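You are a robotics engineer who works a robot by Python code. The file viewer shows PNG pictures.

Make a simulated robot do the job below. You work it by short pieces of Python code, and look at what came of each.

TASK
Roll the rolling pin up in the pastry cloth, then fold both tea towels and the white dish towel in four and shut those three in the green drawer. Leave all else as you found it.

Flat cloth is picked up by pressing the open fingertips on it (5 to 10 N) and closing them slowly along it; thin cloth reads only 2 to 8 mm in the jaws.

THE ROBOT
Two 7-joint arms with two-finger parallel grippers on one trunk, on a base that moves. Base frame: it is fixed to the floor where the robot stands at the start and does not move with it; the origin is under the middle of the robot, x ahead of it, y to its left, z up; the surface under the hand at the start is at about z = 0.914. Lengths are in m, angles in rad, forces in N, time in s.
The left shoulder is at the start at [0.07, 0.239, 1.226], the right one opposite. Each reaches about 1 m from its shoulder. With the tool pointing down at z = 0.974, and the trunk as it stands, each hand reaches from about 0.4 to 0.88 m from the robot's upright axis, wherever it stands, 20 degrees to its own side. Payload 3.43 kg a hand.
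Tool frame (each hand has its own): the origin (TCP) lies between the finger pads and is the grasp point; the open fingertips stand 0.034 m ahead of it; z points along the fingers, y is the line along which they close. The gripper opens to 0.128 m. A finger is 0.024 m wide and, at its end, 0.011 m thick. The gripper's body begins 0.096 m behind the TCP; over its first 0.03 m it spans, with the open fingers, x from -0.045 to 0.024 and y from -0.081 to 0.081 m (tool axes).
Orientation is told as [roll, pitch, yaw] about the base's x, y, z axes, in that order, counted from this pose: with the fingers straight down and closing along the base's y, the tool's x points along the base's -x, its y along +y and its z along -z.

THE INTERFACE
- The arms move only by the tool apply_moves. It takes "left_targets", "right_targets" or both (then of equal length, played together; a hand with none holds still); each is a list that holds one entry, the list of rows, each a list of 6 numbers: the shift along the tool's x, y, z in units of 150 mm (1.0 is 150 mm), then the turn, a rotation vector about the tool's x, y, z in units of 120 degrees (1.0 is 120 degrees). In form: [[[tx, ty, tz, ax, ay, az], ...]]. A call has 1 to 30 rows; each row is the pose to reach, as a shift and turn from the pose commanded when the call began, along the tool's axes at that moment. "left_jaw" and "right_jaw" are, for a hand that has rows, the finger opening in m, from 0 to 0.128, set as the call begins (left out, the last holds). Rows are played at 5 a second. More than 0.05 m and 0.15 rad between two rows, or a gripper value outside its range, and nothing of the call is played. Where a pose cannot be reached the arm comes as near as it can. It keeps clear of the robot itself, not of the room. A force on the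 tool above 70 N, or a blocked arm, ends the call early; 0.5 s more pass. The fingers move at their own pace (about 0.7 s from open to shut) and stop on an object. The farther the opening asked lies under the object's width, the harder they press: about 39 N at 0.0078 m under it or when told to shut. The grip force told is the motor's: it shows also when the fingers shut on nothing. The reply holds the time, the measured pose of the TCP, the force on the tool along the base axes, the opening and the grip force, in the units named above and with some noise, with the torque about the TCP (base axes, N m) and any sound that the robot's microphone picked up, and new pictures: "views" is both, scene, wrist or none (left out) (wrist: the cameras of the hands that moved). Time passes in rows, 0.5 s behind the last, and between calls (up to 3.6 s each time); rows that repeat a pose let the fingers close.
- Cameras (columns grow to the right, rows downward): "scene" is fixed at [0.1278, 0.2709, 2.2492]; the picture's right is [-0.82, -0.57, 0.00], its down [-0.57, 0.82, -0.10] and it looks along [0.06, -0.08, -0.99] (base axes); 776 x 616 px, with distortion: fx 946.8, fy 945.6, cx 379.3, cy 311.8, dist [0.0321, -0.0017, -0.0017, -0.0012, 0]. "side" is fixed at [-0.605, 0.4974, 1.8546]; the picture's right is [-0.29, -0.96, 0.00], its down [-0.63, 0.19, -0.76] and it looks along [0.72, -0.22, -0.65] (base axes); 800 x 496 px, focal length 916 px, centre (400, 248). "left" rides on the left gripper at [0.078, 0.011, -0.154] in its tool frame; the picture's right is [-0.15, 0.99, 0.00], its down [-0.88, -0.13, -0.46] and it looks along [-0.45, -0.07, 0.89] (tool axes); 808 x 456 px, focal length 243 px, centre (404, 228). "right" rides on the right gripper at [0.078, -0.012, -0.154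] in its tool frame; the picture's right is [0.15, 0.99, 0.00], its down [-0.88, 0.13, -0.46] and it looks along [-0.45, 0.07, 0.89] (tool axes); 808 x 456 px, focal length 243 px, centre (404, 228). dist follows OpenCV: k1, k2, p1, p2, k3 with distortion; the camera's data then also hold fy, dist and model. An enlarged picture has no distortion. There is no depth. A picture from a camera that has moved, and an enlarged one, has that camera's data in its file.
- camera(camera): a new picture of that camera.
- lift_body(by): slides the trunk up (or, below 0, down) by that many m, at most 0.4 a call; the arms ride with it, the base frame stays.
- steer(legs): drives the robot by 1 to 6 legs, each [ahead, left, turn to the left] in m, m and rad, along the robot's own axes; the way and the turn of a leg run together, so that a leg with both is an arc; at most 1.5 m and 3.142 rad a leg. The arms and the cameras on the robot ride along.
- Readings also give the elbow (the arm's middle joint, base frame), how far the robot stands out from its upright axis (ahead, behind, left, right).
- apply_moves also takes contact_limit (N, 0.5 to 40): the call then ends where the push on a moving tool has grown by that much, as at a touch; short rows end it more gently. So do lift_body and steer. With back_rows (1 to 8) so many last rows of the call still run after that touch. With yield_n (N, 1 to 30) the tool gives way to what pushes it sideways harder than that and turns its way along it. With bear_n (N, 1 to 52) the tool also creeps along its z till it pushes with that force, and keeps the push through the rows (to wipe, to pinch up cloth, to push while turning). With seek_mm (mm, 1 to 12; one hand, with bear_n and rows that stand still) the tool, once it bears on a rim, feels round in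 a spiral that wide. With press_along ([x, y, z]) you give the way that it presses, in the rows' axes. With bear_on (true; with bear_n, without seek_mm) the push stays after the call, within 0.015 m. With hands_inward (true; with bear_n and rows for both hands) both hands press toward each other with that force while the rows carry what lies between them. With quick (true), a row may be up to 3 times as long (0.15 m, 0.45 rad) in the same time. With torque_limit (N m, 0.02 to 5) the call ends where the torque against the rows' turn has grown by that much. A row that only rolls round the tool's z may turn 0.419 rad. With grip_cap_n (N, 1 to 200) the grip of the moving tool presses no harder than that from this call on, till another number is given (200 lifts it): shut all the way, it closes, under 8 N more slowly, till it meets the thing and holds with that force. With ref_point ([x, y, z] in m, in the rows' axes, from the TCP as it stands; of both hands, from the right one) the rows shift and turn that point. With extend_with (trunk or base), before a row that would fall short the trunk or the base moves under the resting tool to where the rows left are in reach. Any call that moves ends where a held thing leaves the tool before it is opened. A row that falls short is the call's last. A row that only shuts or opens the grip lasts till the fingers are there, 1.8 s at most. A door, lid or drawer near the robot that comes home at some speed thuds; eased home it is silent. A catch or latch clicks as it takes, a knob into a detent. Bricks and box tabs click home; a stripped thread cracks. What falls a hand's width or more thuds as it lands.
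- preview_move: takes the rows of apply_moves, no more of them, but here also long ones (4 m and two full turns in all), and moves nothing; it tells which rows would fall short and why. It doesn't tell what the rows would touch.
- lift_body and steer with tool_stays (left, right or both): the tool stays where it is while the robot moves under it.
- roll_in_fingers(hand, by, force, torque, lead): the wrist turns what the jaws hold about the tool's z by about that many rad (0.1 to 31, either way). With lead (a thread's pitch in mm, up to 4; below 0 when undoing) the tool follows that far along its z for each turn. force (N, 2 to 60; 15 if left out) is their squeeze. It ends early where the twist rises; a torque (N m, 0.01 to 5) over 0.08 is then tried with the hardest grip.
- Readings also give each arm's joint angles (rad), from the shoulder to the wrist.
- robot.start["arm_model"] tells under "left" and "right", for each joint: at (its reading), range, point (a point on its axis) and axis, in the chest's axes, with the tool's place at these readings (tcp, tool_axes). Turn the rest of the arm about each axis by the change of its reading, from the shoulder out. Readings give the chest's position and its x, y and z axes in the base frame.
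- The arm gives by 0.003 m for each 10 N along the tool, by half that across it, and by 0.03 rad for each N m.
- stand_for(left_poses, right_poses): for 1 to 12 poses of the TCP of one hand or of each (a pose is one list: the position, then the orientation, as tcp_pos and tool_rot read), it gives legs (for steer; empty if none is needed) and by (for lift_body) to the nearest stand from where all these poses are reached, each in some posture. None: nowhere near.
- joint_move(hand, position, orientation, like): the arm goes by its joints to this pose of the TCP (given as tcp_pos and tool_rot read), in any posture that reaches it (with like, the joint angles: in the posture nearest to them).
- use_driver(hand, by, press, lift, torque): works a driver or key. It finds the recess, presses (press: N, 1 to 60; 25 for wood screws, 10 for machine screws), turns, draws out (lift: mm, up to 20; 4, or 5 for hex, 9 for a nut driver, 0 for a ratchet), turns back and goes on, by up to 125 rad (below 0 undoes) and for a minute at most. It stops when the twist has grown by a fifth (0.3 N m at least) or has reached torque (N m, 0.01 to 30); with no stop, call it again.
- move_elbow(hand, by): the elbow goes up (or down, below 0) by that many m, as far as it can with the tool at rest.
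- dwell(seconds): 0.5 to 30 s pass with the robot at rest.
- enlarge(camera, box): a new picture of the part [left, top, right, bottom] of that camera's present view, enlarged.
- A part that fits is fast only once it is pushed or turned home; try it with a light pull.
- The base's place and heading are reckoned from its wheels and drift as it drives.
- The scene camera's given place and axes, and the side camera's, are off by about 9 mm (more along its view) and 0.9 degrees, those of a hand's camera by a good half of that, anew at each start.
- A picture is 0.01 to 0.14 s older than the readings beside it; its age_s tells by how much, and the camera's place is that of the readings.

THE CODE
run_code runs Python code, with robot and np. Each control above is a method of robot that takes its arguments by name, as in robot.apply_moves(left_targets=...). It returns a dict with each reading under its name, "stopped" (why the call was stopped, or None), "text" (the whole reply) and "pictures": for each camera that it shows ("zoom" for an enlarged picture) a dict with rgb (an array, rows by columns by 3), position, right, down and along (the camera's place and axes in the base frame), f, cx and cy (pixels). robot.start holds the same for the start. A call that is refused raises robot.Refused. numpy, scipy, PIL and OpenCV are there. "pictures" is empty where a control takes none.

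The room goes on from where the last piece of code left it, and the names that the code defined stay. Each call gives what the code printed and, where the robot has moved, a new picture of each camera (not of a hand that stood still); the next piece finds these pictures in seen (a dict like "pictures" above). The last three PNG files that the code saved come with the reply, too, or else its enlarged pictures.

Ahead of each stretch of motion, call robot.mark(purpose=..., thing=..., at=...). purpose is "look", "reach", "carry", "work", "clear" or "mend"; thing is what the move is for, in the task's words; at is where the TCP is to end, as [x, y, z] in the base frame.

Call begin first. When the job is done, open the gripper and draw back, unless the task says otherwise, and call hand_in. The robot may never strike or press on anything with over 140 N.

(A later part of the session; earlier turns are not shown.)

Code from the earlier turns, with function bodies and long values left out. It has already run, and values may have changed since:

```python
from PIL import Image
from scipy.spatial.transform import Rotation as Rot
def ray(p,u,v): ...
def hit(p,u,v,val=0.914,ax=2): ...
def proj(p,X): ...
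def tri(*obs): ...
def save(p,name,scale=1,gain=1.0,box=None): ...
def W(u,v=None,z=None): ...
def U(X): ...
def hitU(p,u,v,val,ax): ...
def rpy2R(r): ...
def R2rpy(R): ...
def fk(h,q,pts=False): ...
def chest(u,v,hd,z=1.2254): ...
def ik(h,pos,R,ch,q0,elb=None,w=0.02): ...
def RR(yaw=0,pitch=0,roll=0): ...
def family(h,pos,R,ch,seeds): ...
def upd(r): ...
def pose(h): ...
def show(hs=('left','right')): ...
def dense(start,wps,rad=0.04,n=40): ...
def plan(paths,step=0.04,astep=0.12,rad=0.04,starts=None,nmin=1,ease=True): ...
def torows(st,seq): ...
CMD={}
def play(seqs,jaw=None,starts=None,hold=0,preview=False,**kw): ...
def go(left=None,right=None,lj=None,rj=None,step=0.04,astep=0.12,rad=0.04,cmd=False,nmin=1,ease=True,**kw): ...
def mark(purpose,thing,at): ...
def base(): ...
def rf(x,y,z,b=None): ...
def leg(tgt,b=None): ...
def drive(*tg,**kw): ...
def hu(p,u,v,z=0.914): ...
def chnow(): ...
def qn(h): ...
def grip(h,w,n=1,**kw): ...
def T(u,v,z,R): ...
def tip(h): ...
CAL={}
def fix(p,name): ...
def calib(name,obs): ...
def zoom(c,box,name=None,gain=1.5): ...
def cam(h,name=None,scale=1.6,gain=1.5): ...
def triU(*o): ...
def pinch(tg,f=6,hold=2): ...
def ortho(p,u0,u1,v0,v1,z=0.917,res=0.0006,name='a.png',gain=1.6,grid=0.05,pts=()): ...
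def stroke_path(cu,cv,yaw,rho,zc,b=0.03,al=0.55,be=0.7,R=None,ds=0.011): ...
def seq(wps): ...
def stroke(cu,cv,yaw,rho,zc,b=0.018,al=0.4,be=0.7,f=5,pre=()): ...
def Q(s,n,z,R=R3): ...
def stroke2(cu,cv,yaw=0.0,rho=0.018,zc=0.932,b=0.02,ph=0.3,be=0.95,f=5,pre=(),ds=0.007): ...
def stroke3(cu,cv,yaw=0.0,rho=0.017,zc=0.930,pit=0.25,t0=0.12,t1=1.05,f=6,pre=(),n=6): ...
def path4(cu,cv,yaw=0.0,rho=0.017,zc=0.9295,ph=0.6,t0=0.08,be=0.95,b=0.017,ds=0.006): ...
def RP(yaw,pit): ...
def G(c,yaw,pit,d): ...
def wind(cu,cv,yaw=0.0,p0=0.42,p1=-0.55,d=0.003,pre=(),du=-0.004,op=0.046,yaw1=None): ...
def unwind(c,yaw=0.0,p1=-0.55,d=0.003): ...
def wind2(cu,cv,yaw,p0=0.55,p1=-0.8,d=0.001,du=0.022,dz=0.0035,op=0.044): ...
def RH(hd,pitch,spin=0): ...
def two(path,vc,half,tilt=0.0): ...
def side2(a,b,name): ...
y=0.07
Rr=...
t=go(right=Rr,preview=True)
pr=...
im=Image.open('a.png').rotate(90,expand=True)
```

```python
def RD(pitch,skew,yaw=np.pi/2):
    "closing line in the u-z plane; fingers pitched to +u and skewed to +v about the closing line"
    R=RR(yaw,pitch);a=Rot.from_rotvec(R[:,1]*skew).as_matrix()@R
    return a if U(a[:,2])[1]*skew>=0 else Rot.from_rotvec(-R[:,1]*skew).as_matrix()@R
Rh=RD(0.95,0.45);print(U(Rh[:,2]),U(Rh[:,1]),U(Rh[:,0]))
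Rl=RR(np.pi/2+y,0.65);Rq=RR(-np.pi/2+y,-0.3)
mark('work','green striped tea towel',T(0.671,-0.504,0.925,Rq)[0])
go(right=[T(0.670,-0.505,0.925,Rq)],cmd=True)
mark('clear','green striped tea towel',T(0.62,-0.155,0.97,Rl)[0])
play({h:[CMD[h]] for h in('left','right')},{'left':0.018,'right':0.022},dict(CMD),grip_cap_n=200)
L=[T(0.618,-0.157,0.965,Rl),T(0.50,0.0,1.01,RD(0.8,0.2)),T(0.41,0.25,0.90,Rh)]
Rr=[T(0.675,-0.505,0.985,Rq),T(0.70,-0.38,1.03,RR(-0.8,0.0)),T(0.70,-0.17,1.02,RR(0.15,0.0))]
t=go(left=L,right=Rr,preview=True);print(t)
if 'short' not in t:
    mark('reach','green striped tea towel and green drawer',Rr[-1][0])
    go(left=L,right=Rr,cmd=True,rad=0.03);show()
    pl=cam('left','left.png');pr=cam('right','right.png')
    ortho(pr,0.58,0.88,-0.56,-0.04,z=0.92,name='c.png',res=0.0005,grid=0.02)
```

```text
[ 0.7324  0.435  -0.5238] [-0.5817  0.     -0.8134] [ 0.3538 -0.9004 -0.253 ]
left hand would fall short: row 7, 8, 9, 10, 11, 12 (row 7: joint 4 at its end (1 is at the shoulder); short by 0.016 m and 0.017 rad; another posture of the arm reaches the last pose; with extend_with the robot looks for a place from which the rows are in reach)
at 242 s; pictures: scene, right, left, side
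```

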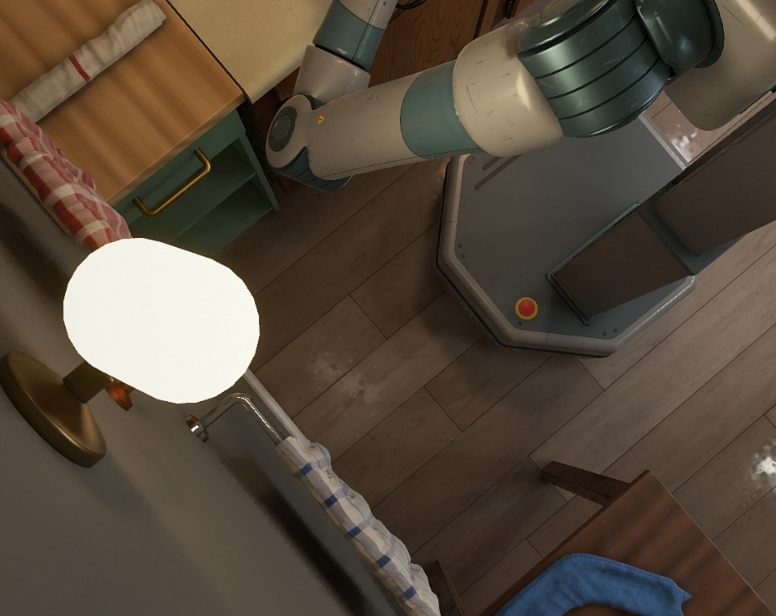

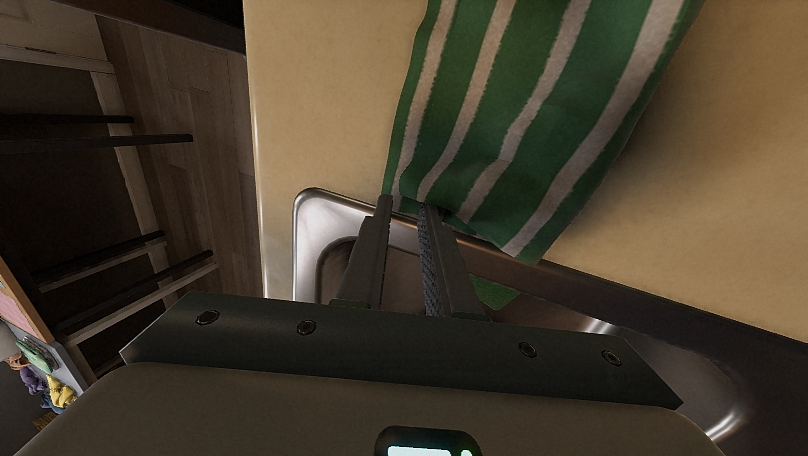

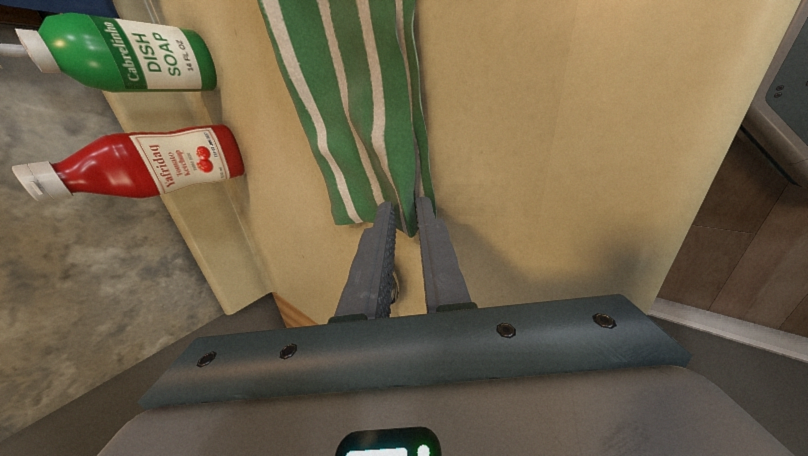

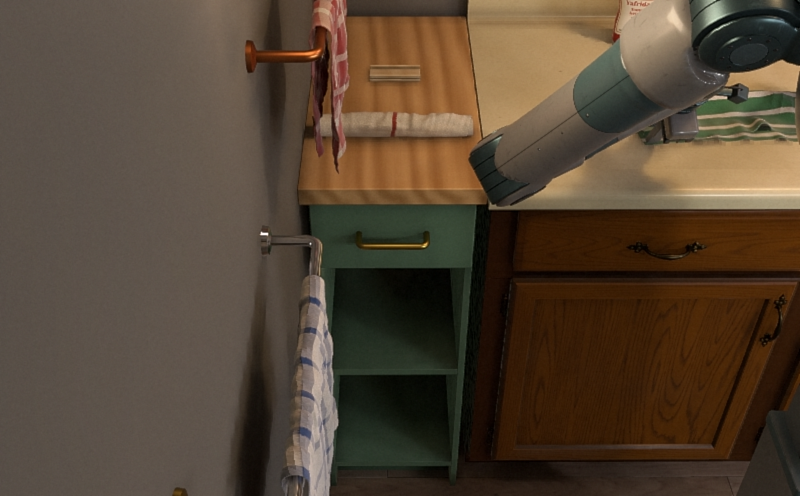

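```python
L=[T(0.620,-0.157,0.965,Rl),T(0.60,-0.02,0.985,RD(0.6,0.05)),T(0.52,0.15,0.975,RD(0.7,0.25)),T(0.42,0.26,0.91,Rh)]
Rr=[T(0.675,-0.505,0.985,Rq),T(0.69,-0.42,1.02,RR(-1.0,-0.1)),T(0.70,-0.29,1.03,RR(-0.4,0.0)),T(0.70,-0.17,1.02,RR(0.15,0.0))]
t=go(left=L,right=Rr,preview=True);print(t)
if 'short' not in t:
    mark('reach','green striped tea towel and green drawer',Rr[-1][0])
    go(left=L,right=Rr,cmd=True,rad=0.03,lj=0.022);show()
    pl=cam('left','left.png');pr=cam('right','right.png')
    ortho(pr,0.58,0.88,-0.56,-0.04,z=0.92,name='c.png',res=0.0005,grid=0.02)
```

```text
every row is in reach
left tcp [0.3948 0.245  0.9249] z-ax [ 0.73   0.434 -0.529] y-ax [-0.586 -0.003 -0.811] F [-3.  -0.1 -1.4] w 0.022 grip 0.0 elb [-0.091  0.2    1.17 ] q [-0.857, 0.609, 0.157, 2.164, -0.518, -0.759, 2.649]
right tcp [ 0.699  -0.1712  1.053 ] z-ax [-0.     0.002 -1.   ] y-ax [-0.151  0.989  0.002] F [-0.2 -0.4 -0.1] w 0.022 grip 0.1 elb [ 0.559 -0.475  1.364] q [1.449, -0.079, -1.763, 1.169, -1.613, 1.351, -2.049]
base [ 0.0714 -0.2934] -0.019 chest z 1.4216 t 246.7
  > left joints allow a turn about the tool's z of: [6.283, -2.094]
  > right joints allow a turn about the tool's z of: [5.061, -0.873]
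at 247 s; pictures: scene, right, left, side, left.png, right.png, c.png
```

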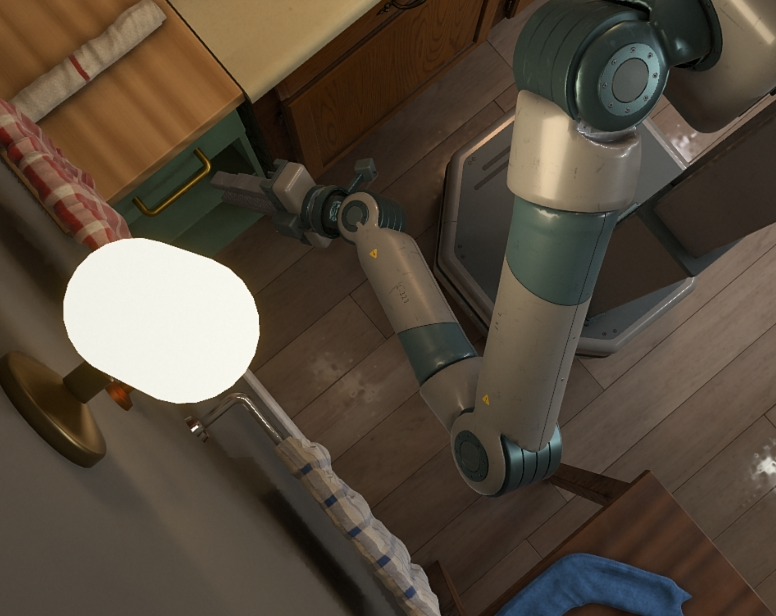

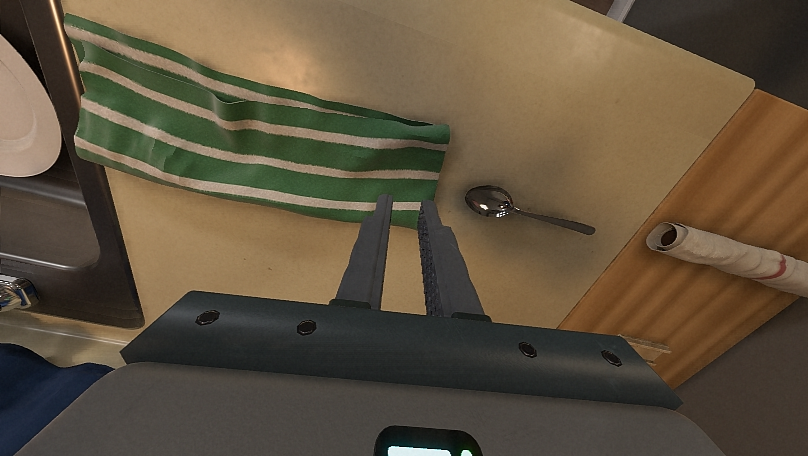

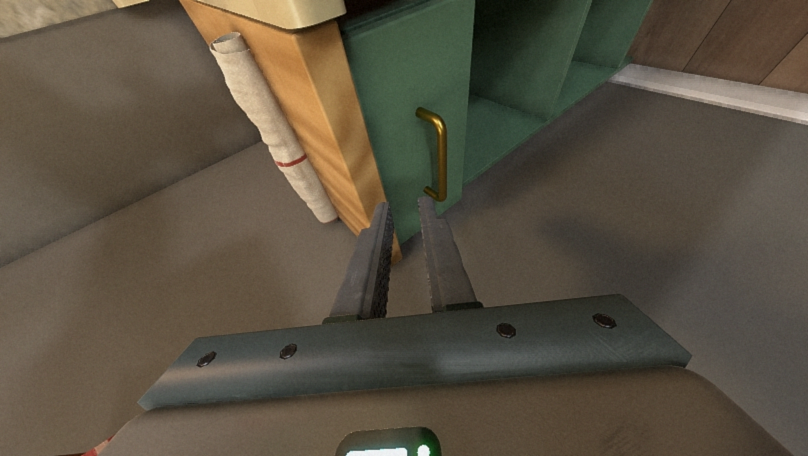

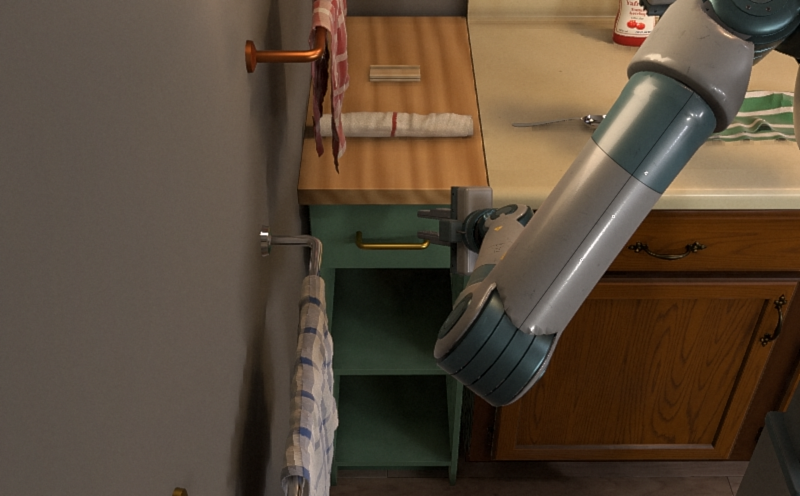

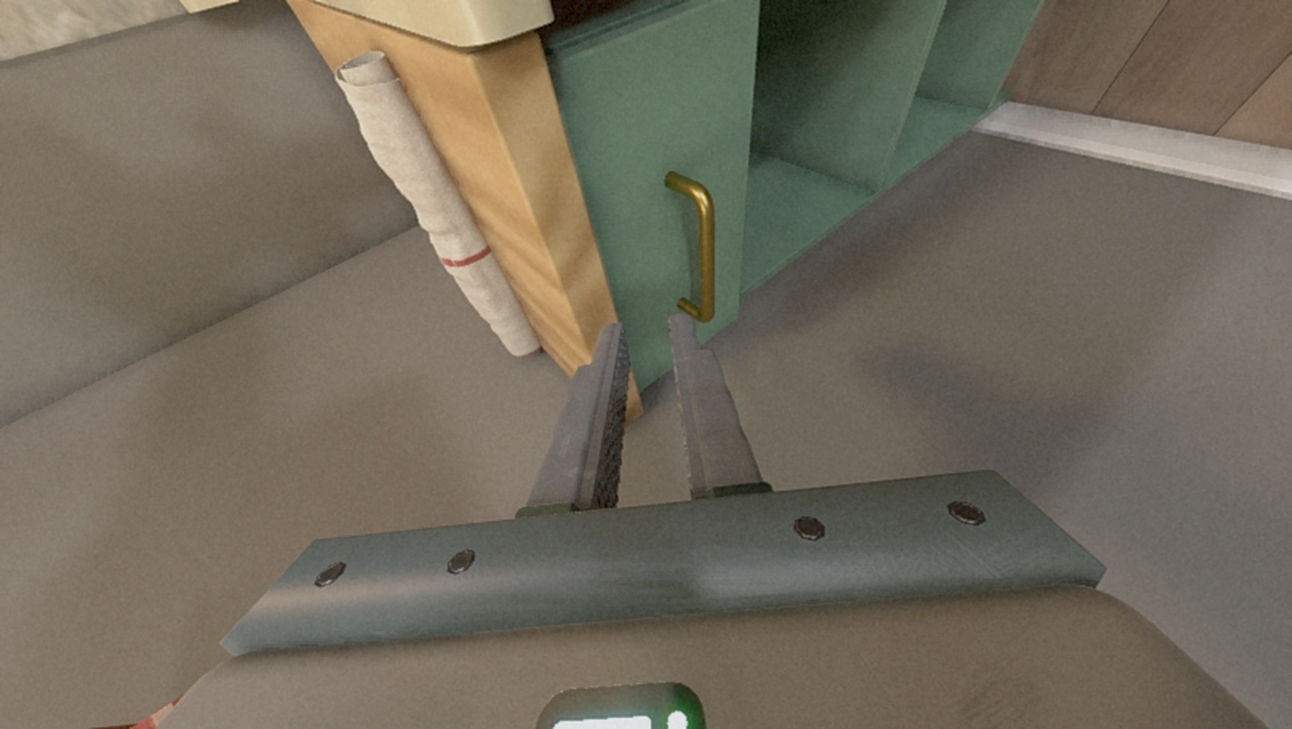

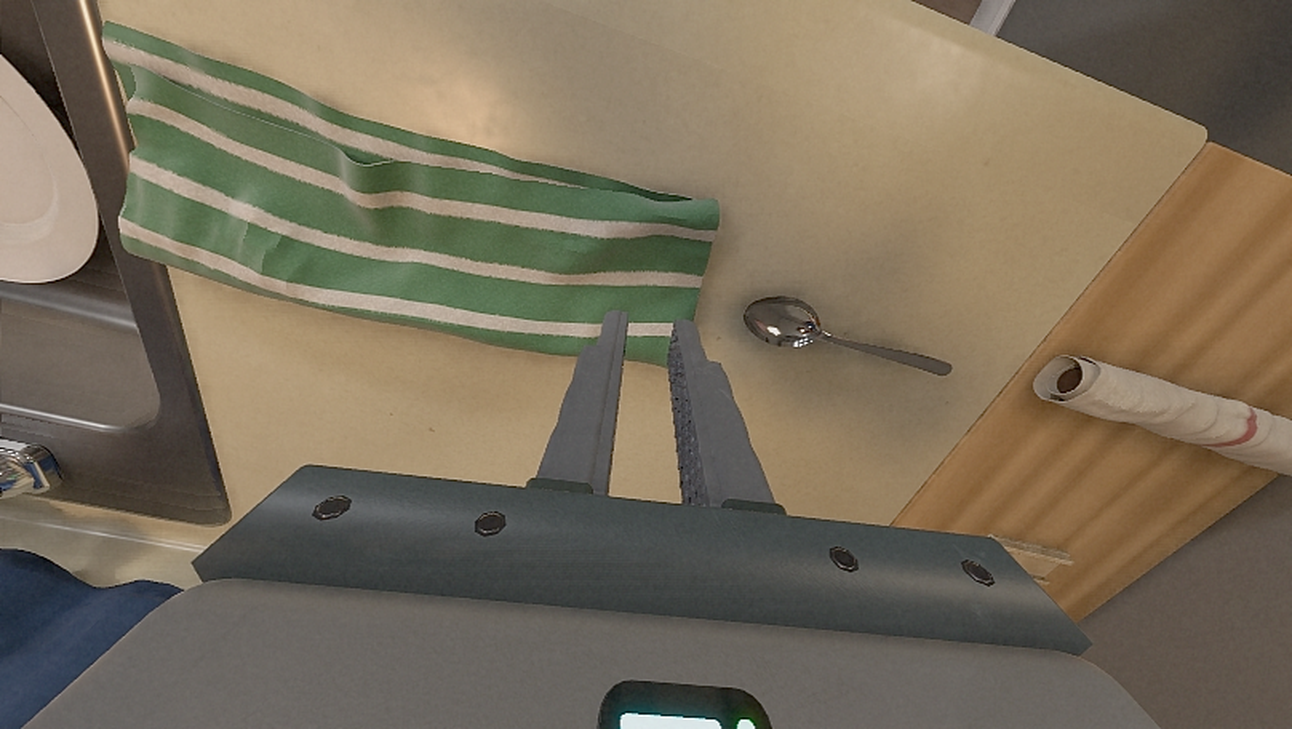

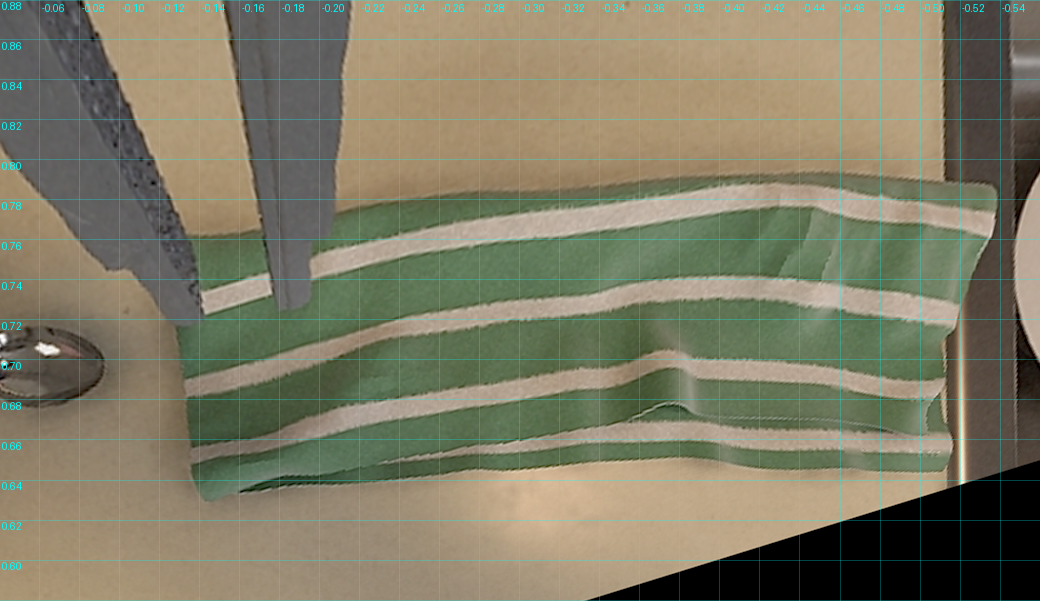

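```python
R=RR(0.15,0)
mark('reach','green striped tea towel',T(0.696,-0.148,0.915,R)[0])
go(right=[T(0.696,-0.148,0.965,R),T(0.696,-0.148,0.926,R)],rj=0.044,cmd=True,step=0.03)
pr=cam('right');ortho(pr,0.60,0.80,-0.24,-0.06,z=0.92,name='b.png',res=0.0003,grid=0.02)
r=pinch({'right':T(0.696,-0.148,0.917,R)},f=6)
pr=cam('right');zoom('right',[280,90,540,260],'c.png')
```

```text
right tcp [ 0.6948 -0.15    0.9497] z-ax [ 0.    -0.003 -1.   ] y-ax [-0.151  0.989 -0.003] F [-0.9 -0.3 10. ] w 0.044 grip 0.0 elb [ 0.536 -0.429  1.299] q [1.29, -0.187, -1.833, 0.934, -1.681, 1.244, -2.135]
base [ 0.0714 -0.2934] -0.019 chest z 1.4218 t 249.1
  > right joints allow a turn about the tool's z of: [5.236, -0.873]
right tcp [ 0.6955 -0.1495  0.9501] z-ax [-0.003 -0.    -1.   ] y-ax [-0.148  0.989  0.   ] F [-0.1  0.5  5.3] w 0.0028 grip 39.3 elb [ 0.536 -0.429  1.299] q [1.29, -0.185, -1.829, 0.935, -1.677, 1.244, -2.133]
base [ 0.0715 -0.2933] -0.019 chest z 1.4215 t 251.0
  > right joints allow a turn about the tool's z of: [5.236, -0.873]
at 251 s; pictures: scene, right, side, b.png, c.png
```

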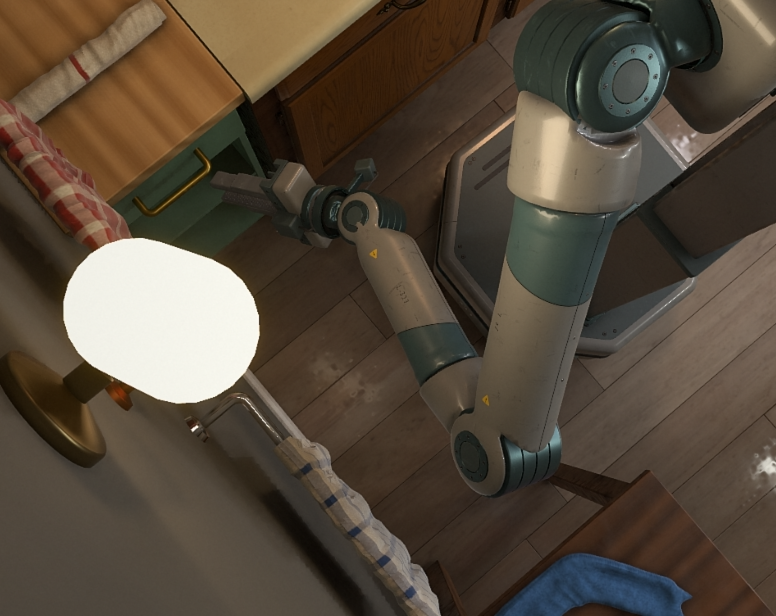

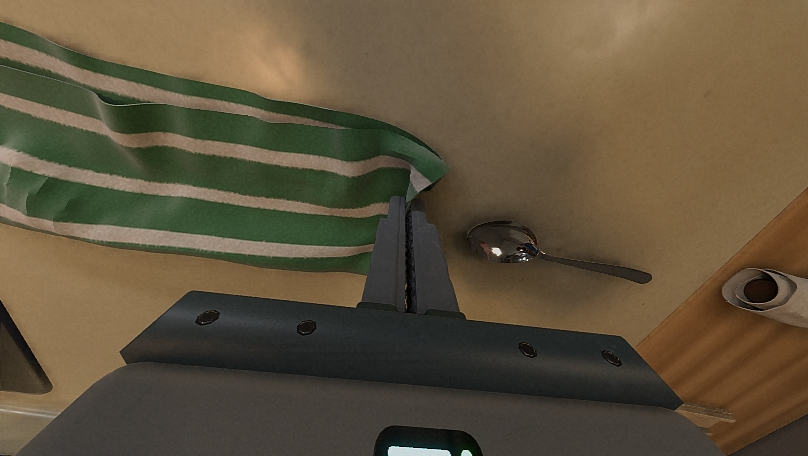

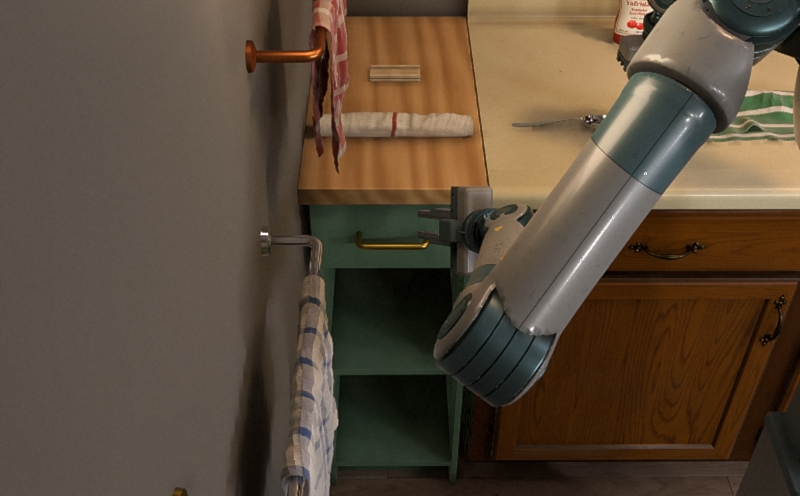

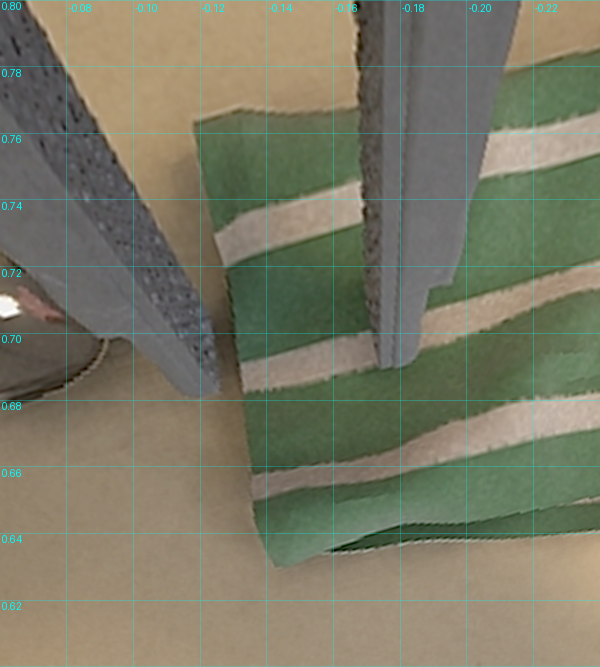

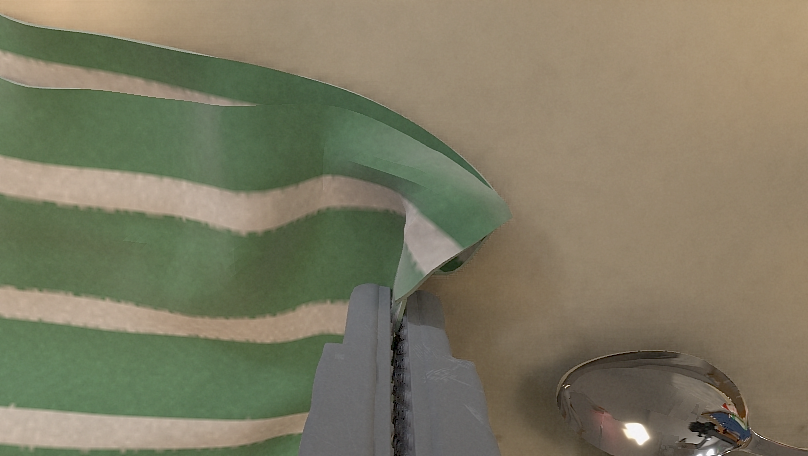

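```python
wp=[T(0.698,-0.175,0.99,RR(0.13,0,0.0)),T(0.706,-0.30,1.055,RR(0.06,0,0.05)),T(0.712,-0.42,1.025,RR(0.0,0,0.1))]
mark('work','green striped tea towel',T(0.715,-0.50,0.93,R)[0])
go(right=wp,step=0.03);show(['right'])
pr=cam('right','right.png');zoom('right',[250,60,650,300],'c.png')
```

```text
right tcp [ 0.7122 -0.4244  1.0568] z-ax [ 0.005  0.098 -0.995] y-ax [-0.004  0.995  0.098] F [0.  0.2 0. ] w 0.0028 grip 39.1 elb [ 0.522 -0.719  1.371] q [1.456, 0.508, -1.74, 1.571, -1.63, 1.258, -2.091]
base [ 0.0714 -0.2934] -0.019 chest z 1.4216 t 254.2
  > right joints allow a turn about the tool's z of: [5.061, -0.873]
at 254 s; pictures: scene, right, side, right.png, c.png
```

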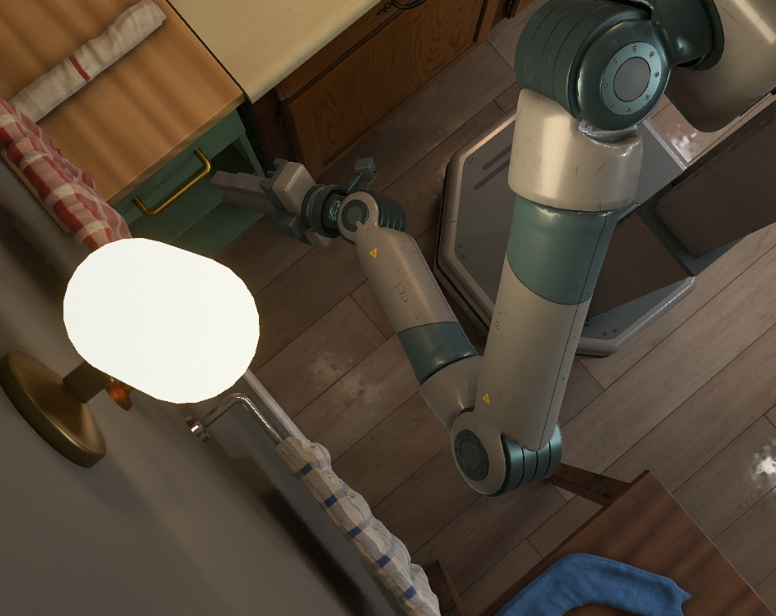

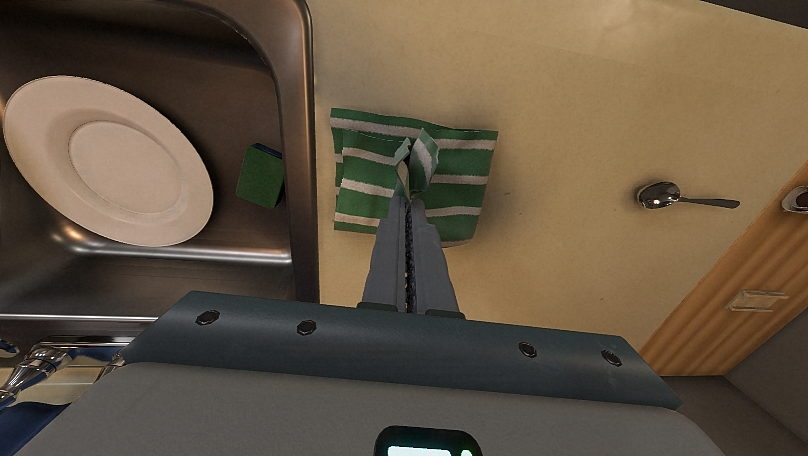

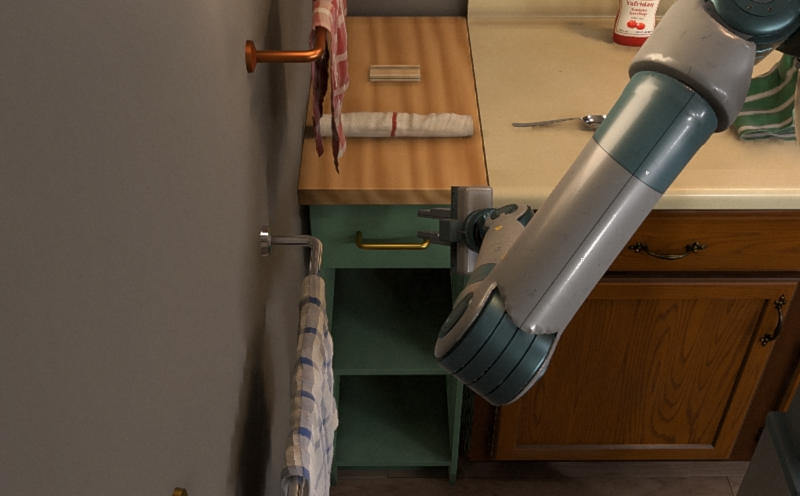

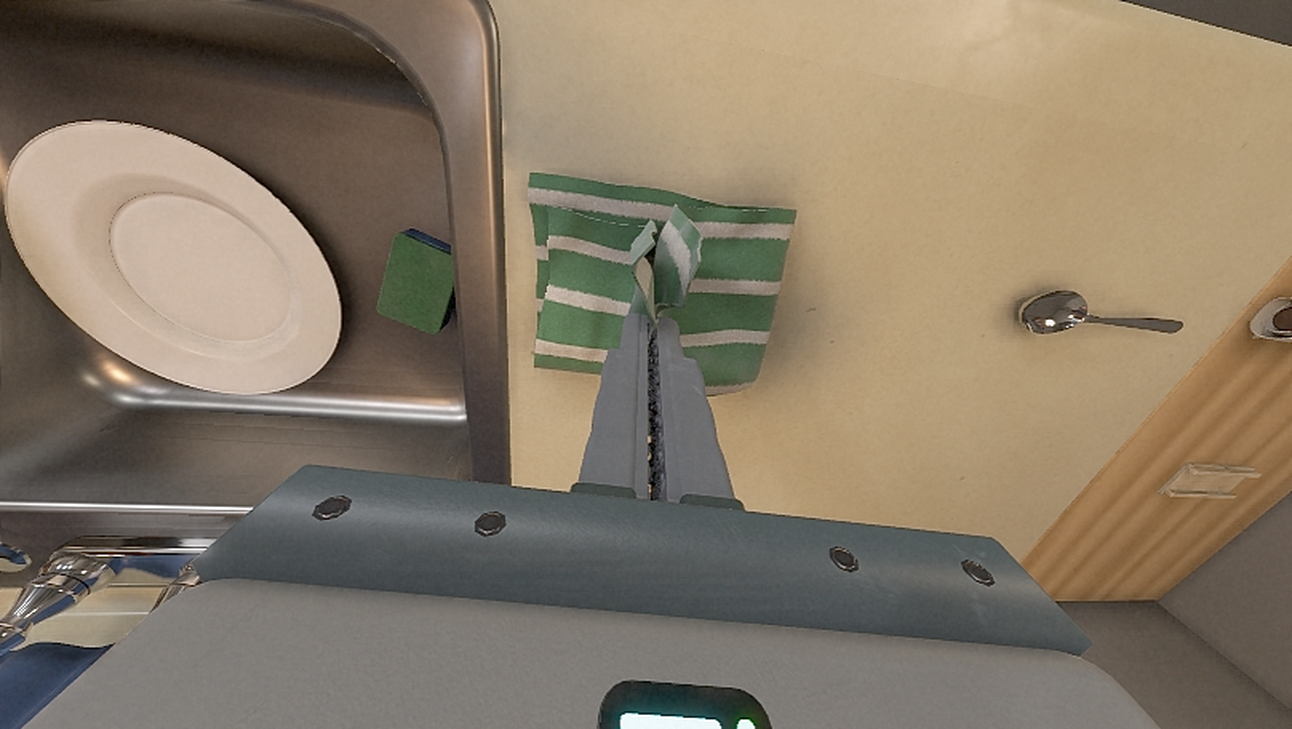

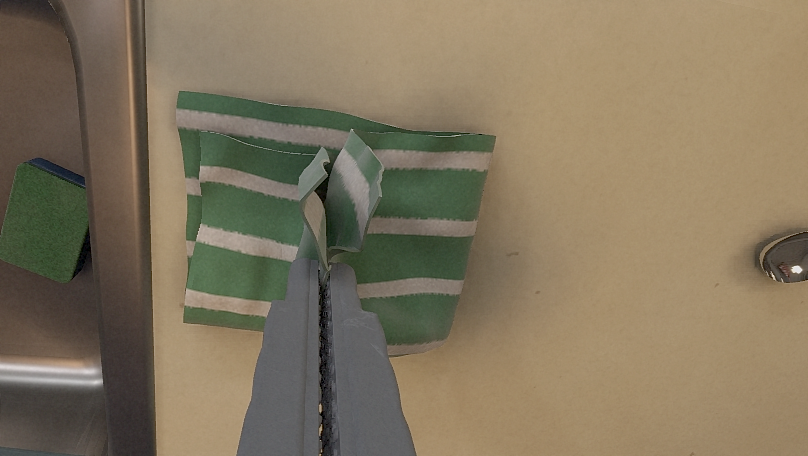

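```python
a=hu(pr,530/1.6,173/1.6,0.918);b=hu(pr,534/1.6,366/1.6,0.922);print(a,b,hu(pr,797/1.6,210/1.6,0.93),hu(pr,752/1.6,387/1.6,0.935))
m=(a+b)/2;yy=np.arctan2(b[1]-a[1],b[0]-a[0]);print(m,yy)
wp=[T(m[0],m[1]+0.018,0.975,RR(yy,0,0.3)),T(m[0],m[1]+0.016,0.936,RR(yy,0,0.45))]
go(right=wp,step=0.02,cmd=True);show(['right'])
pr=cam('right');zoom('right',[250,60,650,300],'c.png');ortho(pr,0.58,0.84,-0.56,-0.24,z=0.922,name='b.png',res=0.0004,grid=0.02)
```

```text
[ 0.6509 -0.4983  0.918 ] [ 0.793  -0.4926  0.922 ] [ 0.6467 -0.3153  0.93  ] [ 0.7884 -0.3094  0.935 ]
[ 0.722  -0.4955  0.92  ] 0.0396927928334889
right tcp [ 0.7221 -0.4941  0.9642] z-ax [-0.002  0.431 -0.902] y-ax [-0.044  0.902  0.43 ] F [-0.4 -0.8  0.4] w 0.0028 grip 39.0 elb [ 0.462 -0.783  1.293] q [1.204, 0.682, -1.618, 1.382, -1.41, 0.979, -2.637]
base [ 0.0714 -0.2934] -0.019 chest z 1.4204 t 257.3
  > right joints allow a turn about the tool's z of: [6.109, -0.349]
at 257 s; pictures: scene, right, side, c.png, b.png
```

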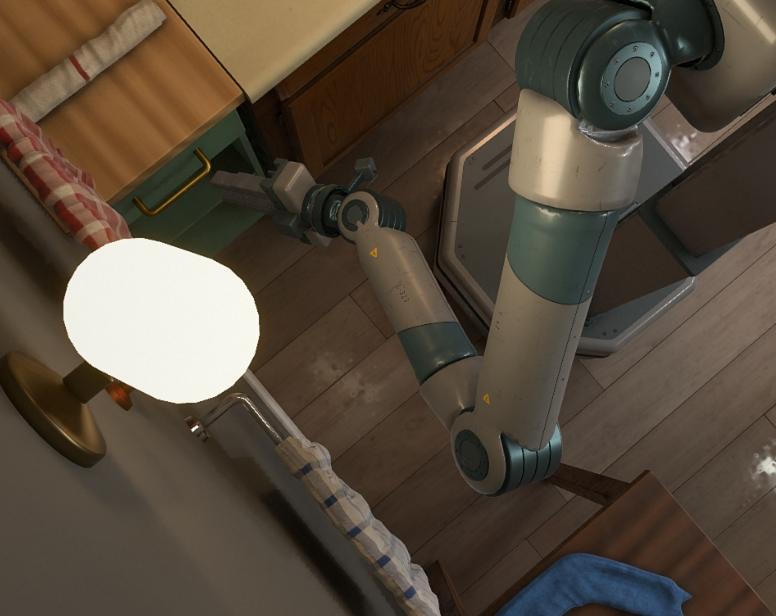

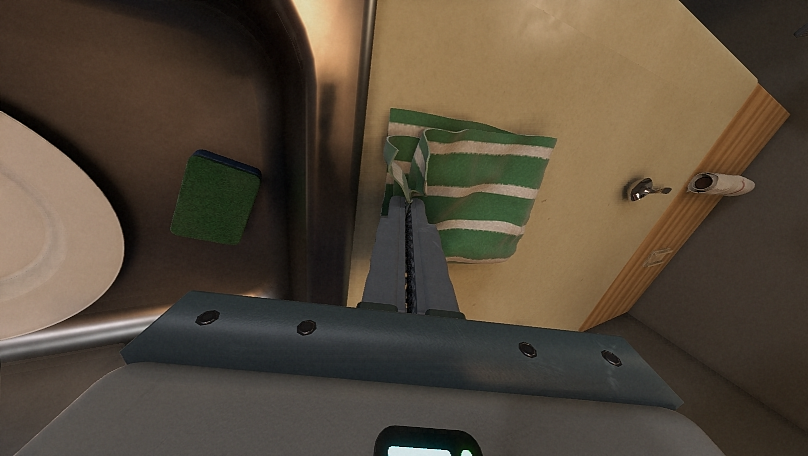

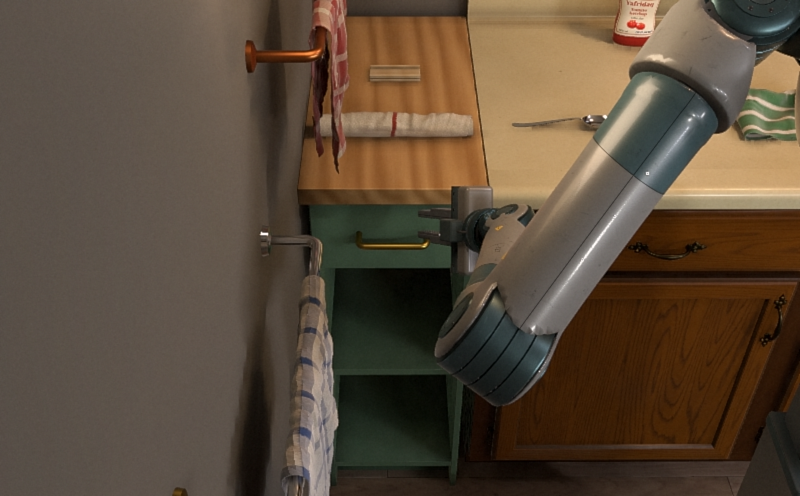

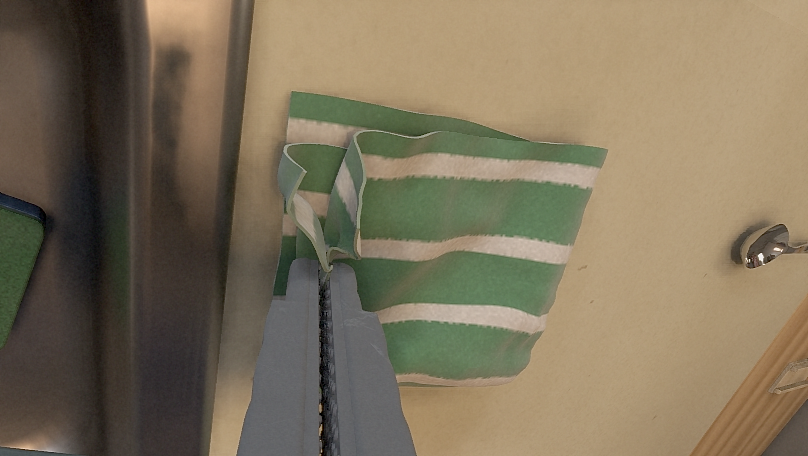

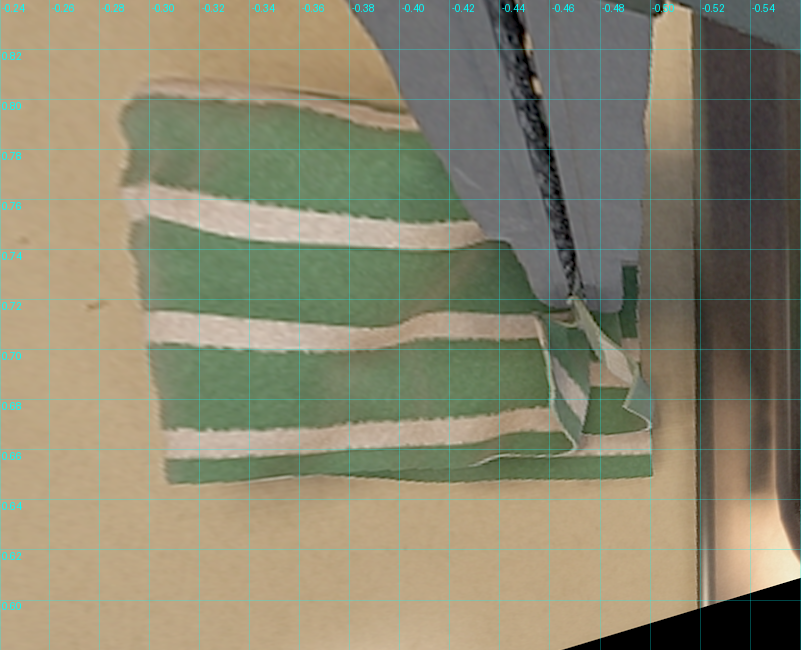

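```python
Rf=RR(yy,0,0.75)
wp=[T(0.718,-0.484,0.934,Rf)]
wq=[T(0.718,-0.515,0.945,Rf),T(0.70,-0.55,1.02,RR(0,0,0.55))]
t=go(right=wp+wq,preview=True);print(t)
if 'short' not in t:
    go(right=wp,cmd=True)
    mark('clear','green striped tea towel',wq[-1][0])
    grip('right',0.016,grip_cap_n=200)
    go(right=wq,cmd=True,step=0.025,rad=0.02);show(['right'])
    pr=cam('right');zoom('right',[300,60,700,300],'c.png');ortho(pr,0.58,0.84,-0.56,-0.24,z=0.925,name='b.png',res=0.0004,grid=0.02)
```

```text
every row is in reach
right tcp [ 0.7001 -0.5683  1.0458] z-ax [ 0.002  0.523 -0.853] y-ax [-0.002  0.853  0.523] F [-0.5 -1.   0.6] w 0.016 grip 0.0 elb [ 0.4   -0.848  1.293] q [1.094, 0.88, -1.281, 1.504, -1.374, 1.185, -2.688]
base [ 0.0714 -0.2934] -0.019 chest z 1.4205 t 261.0
  > right joints allow a turn about the tool's z of: [5.76, -0.175]
at 261 s; pictures: scene, right, side, c.png, b.png
```

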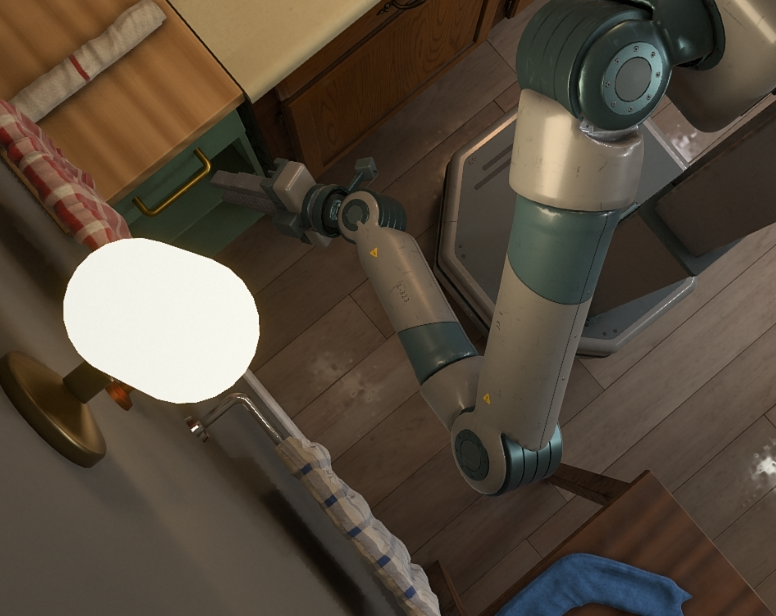

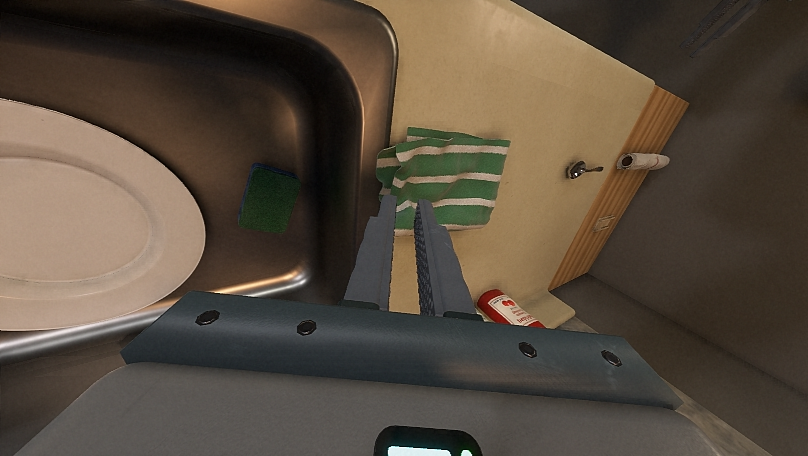

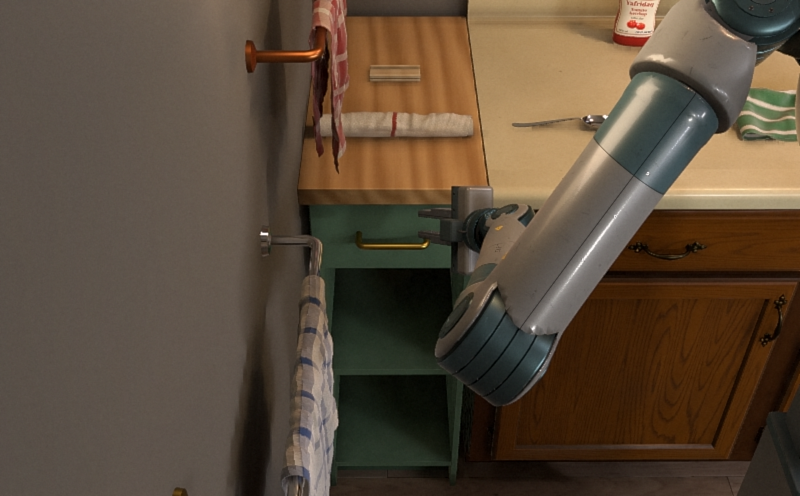

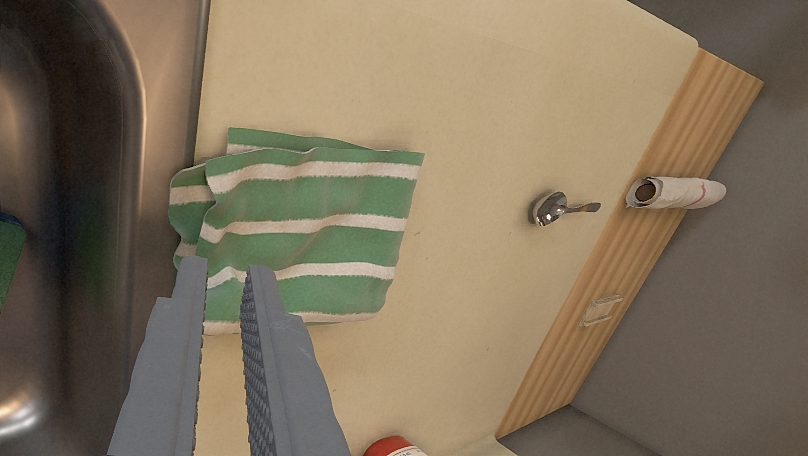

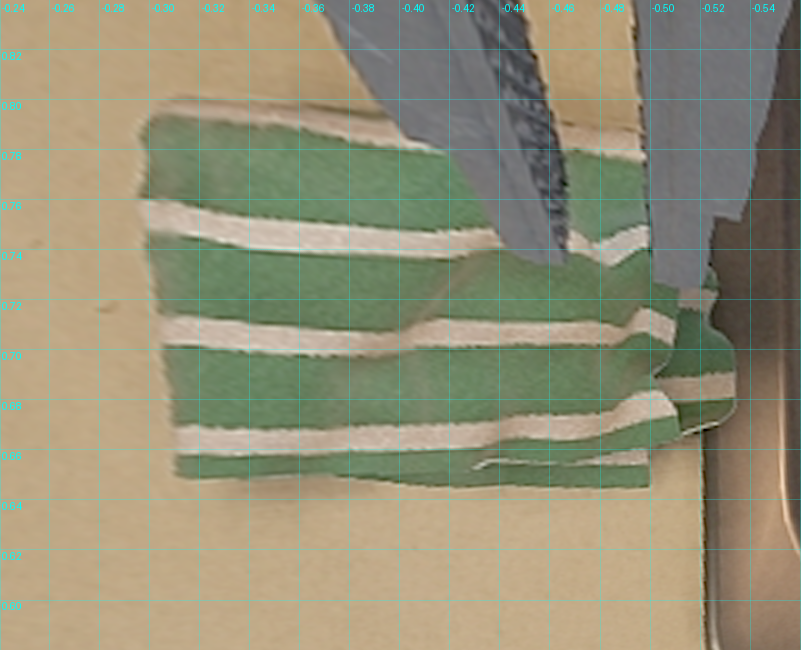

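```python
zl=zoom('left',[260,0,540,280],'a.png');zs=zoom('side',[290,160,510,297],'b.png');zc=zoom('scene',[100,70,300,230],'c.png')
print(zl['rgb'].shape,zs['rgb'].shape,zc['rgb'].shape);print(CAL)
```

```text
(456, 808, 3) (496, 800, 3) (616, 776, 3)
{'scene': array([-0.0081,  0.0189, -0.0011, -0.0094,  0.0012,  0.0175]), 'side': array([-0.0113,  0.0046,  0.0147, -0.021 ,  0.0057,  0.0012])}
at 261 s; pictures: a.png, b.png, c.png
```

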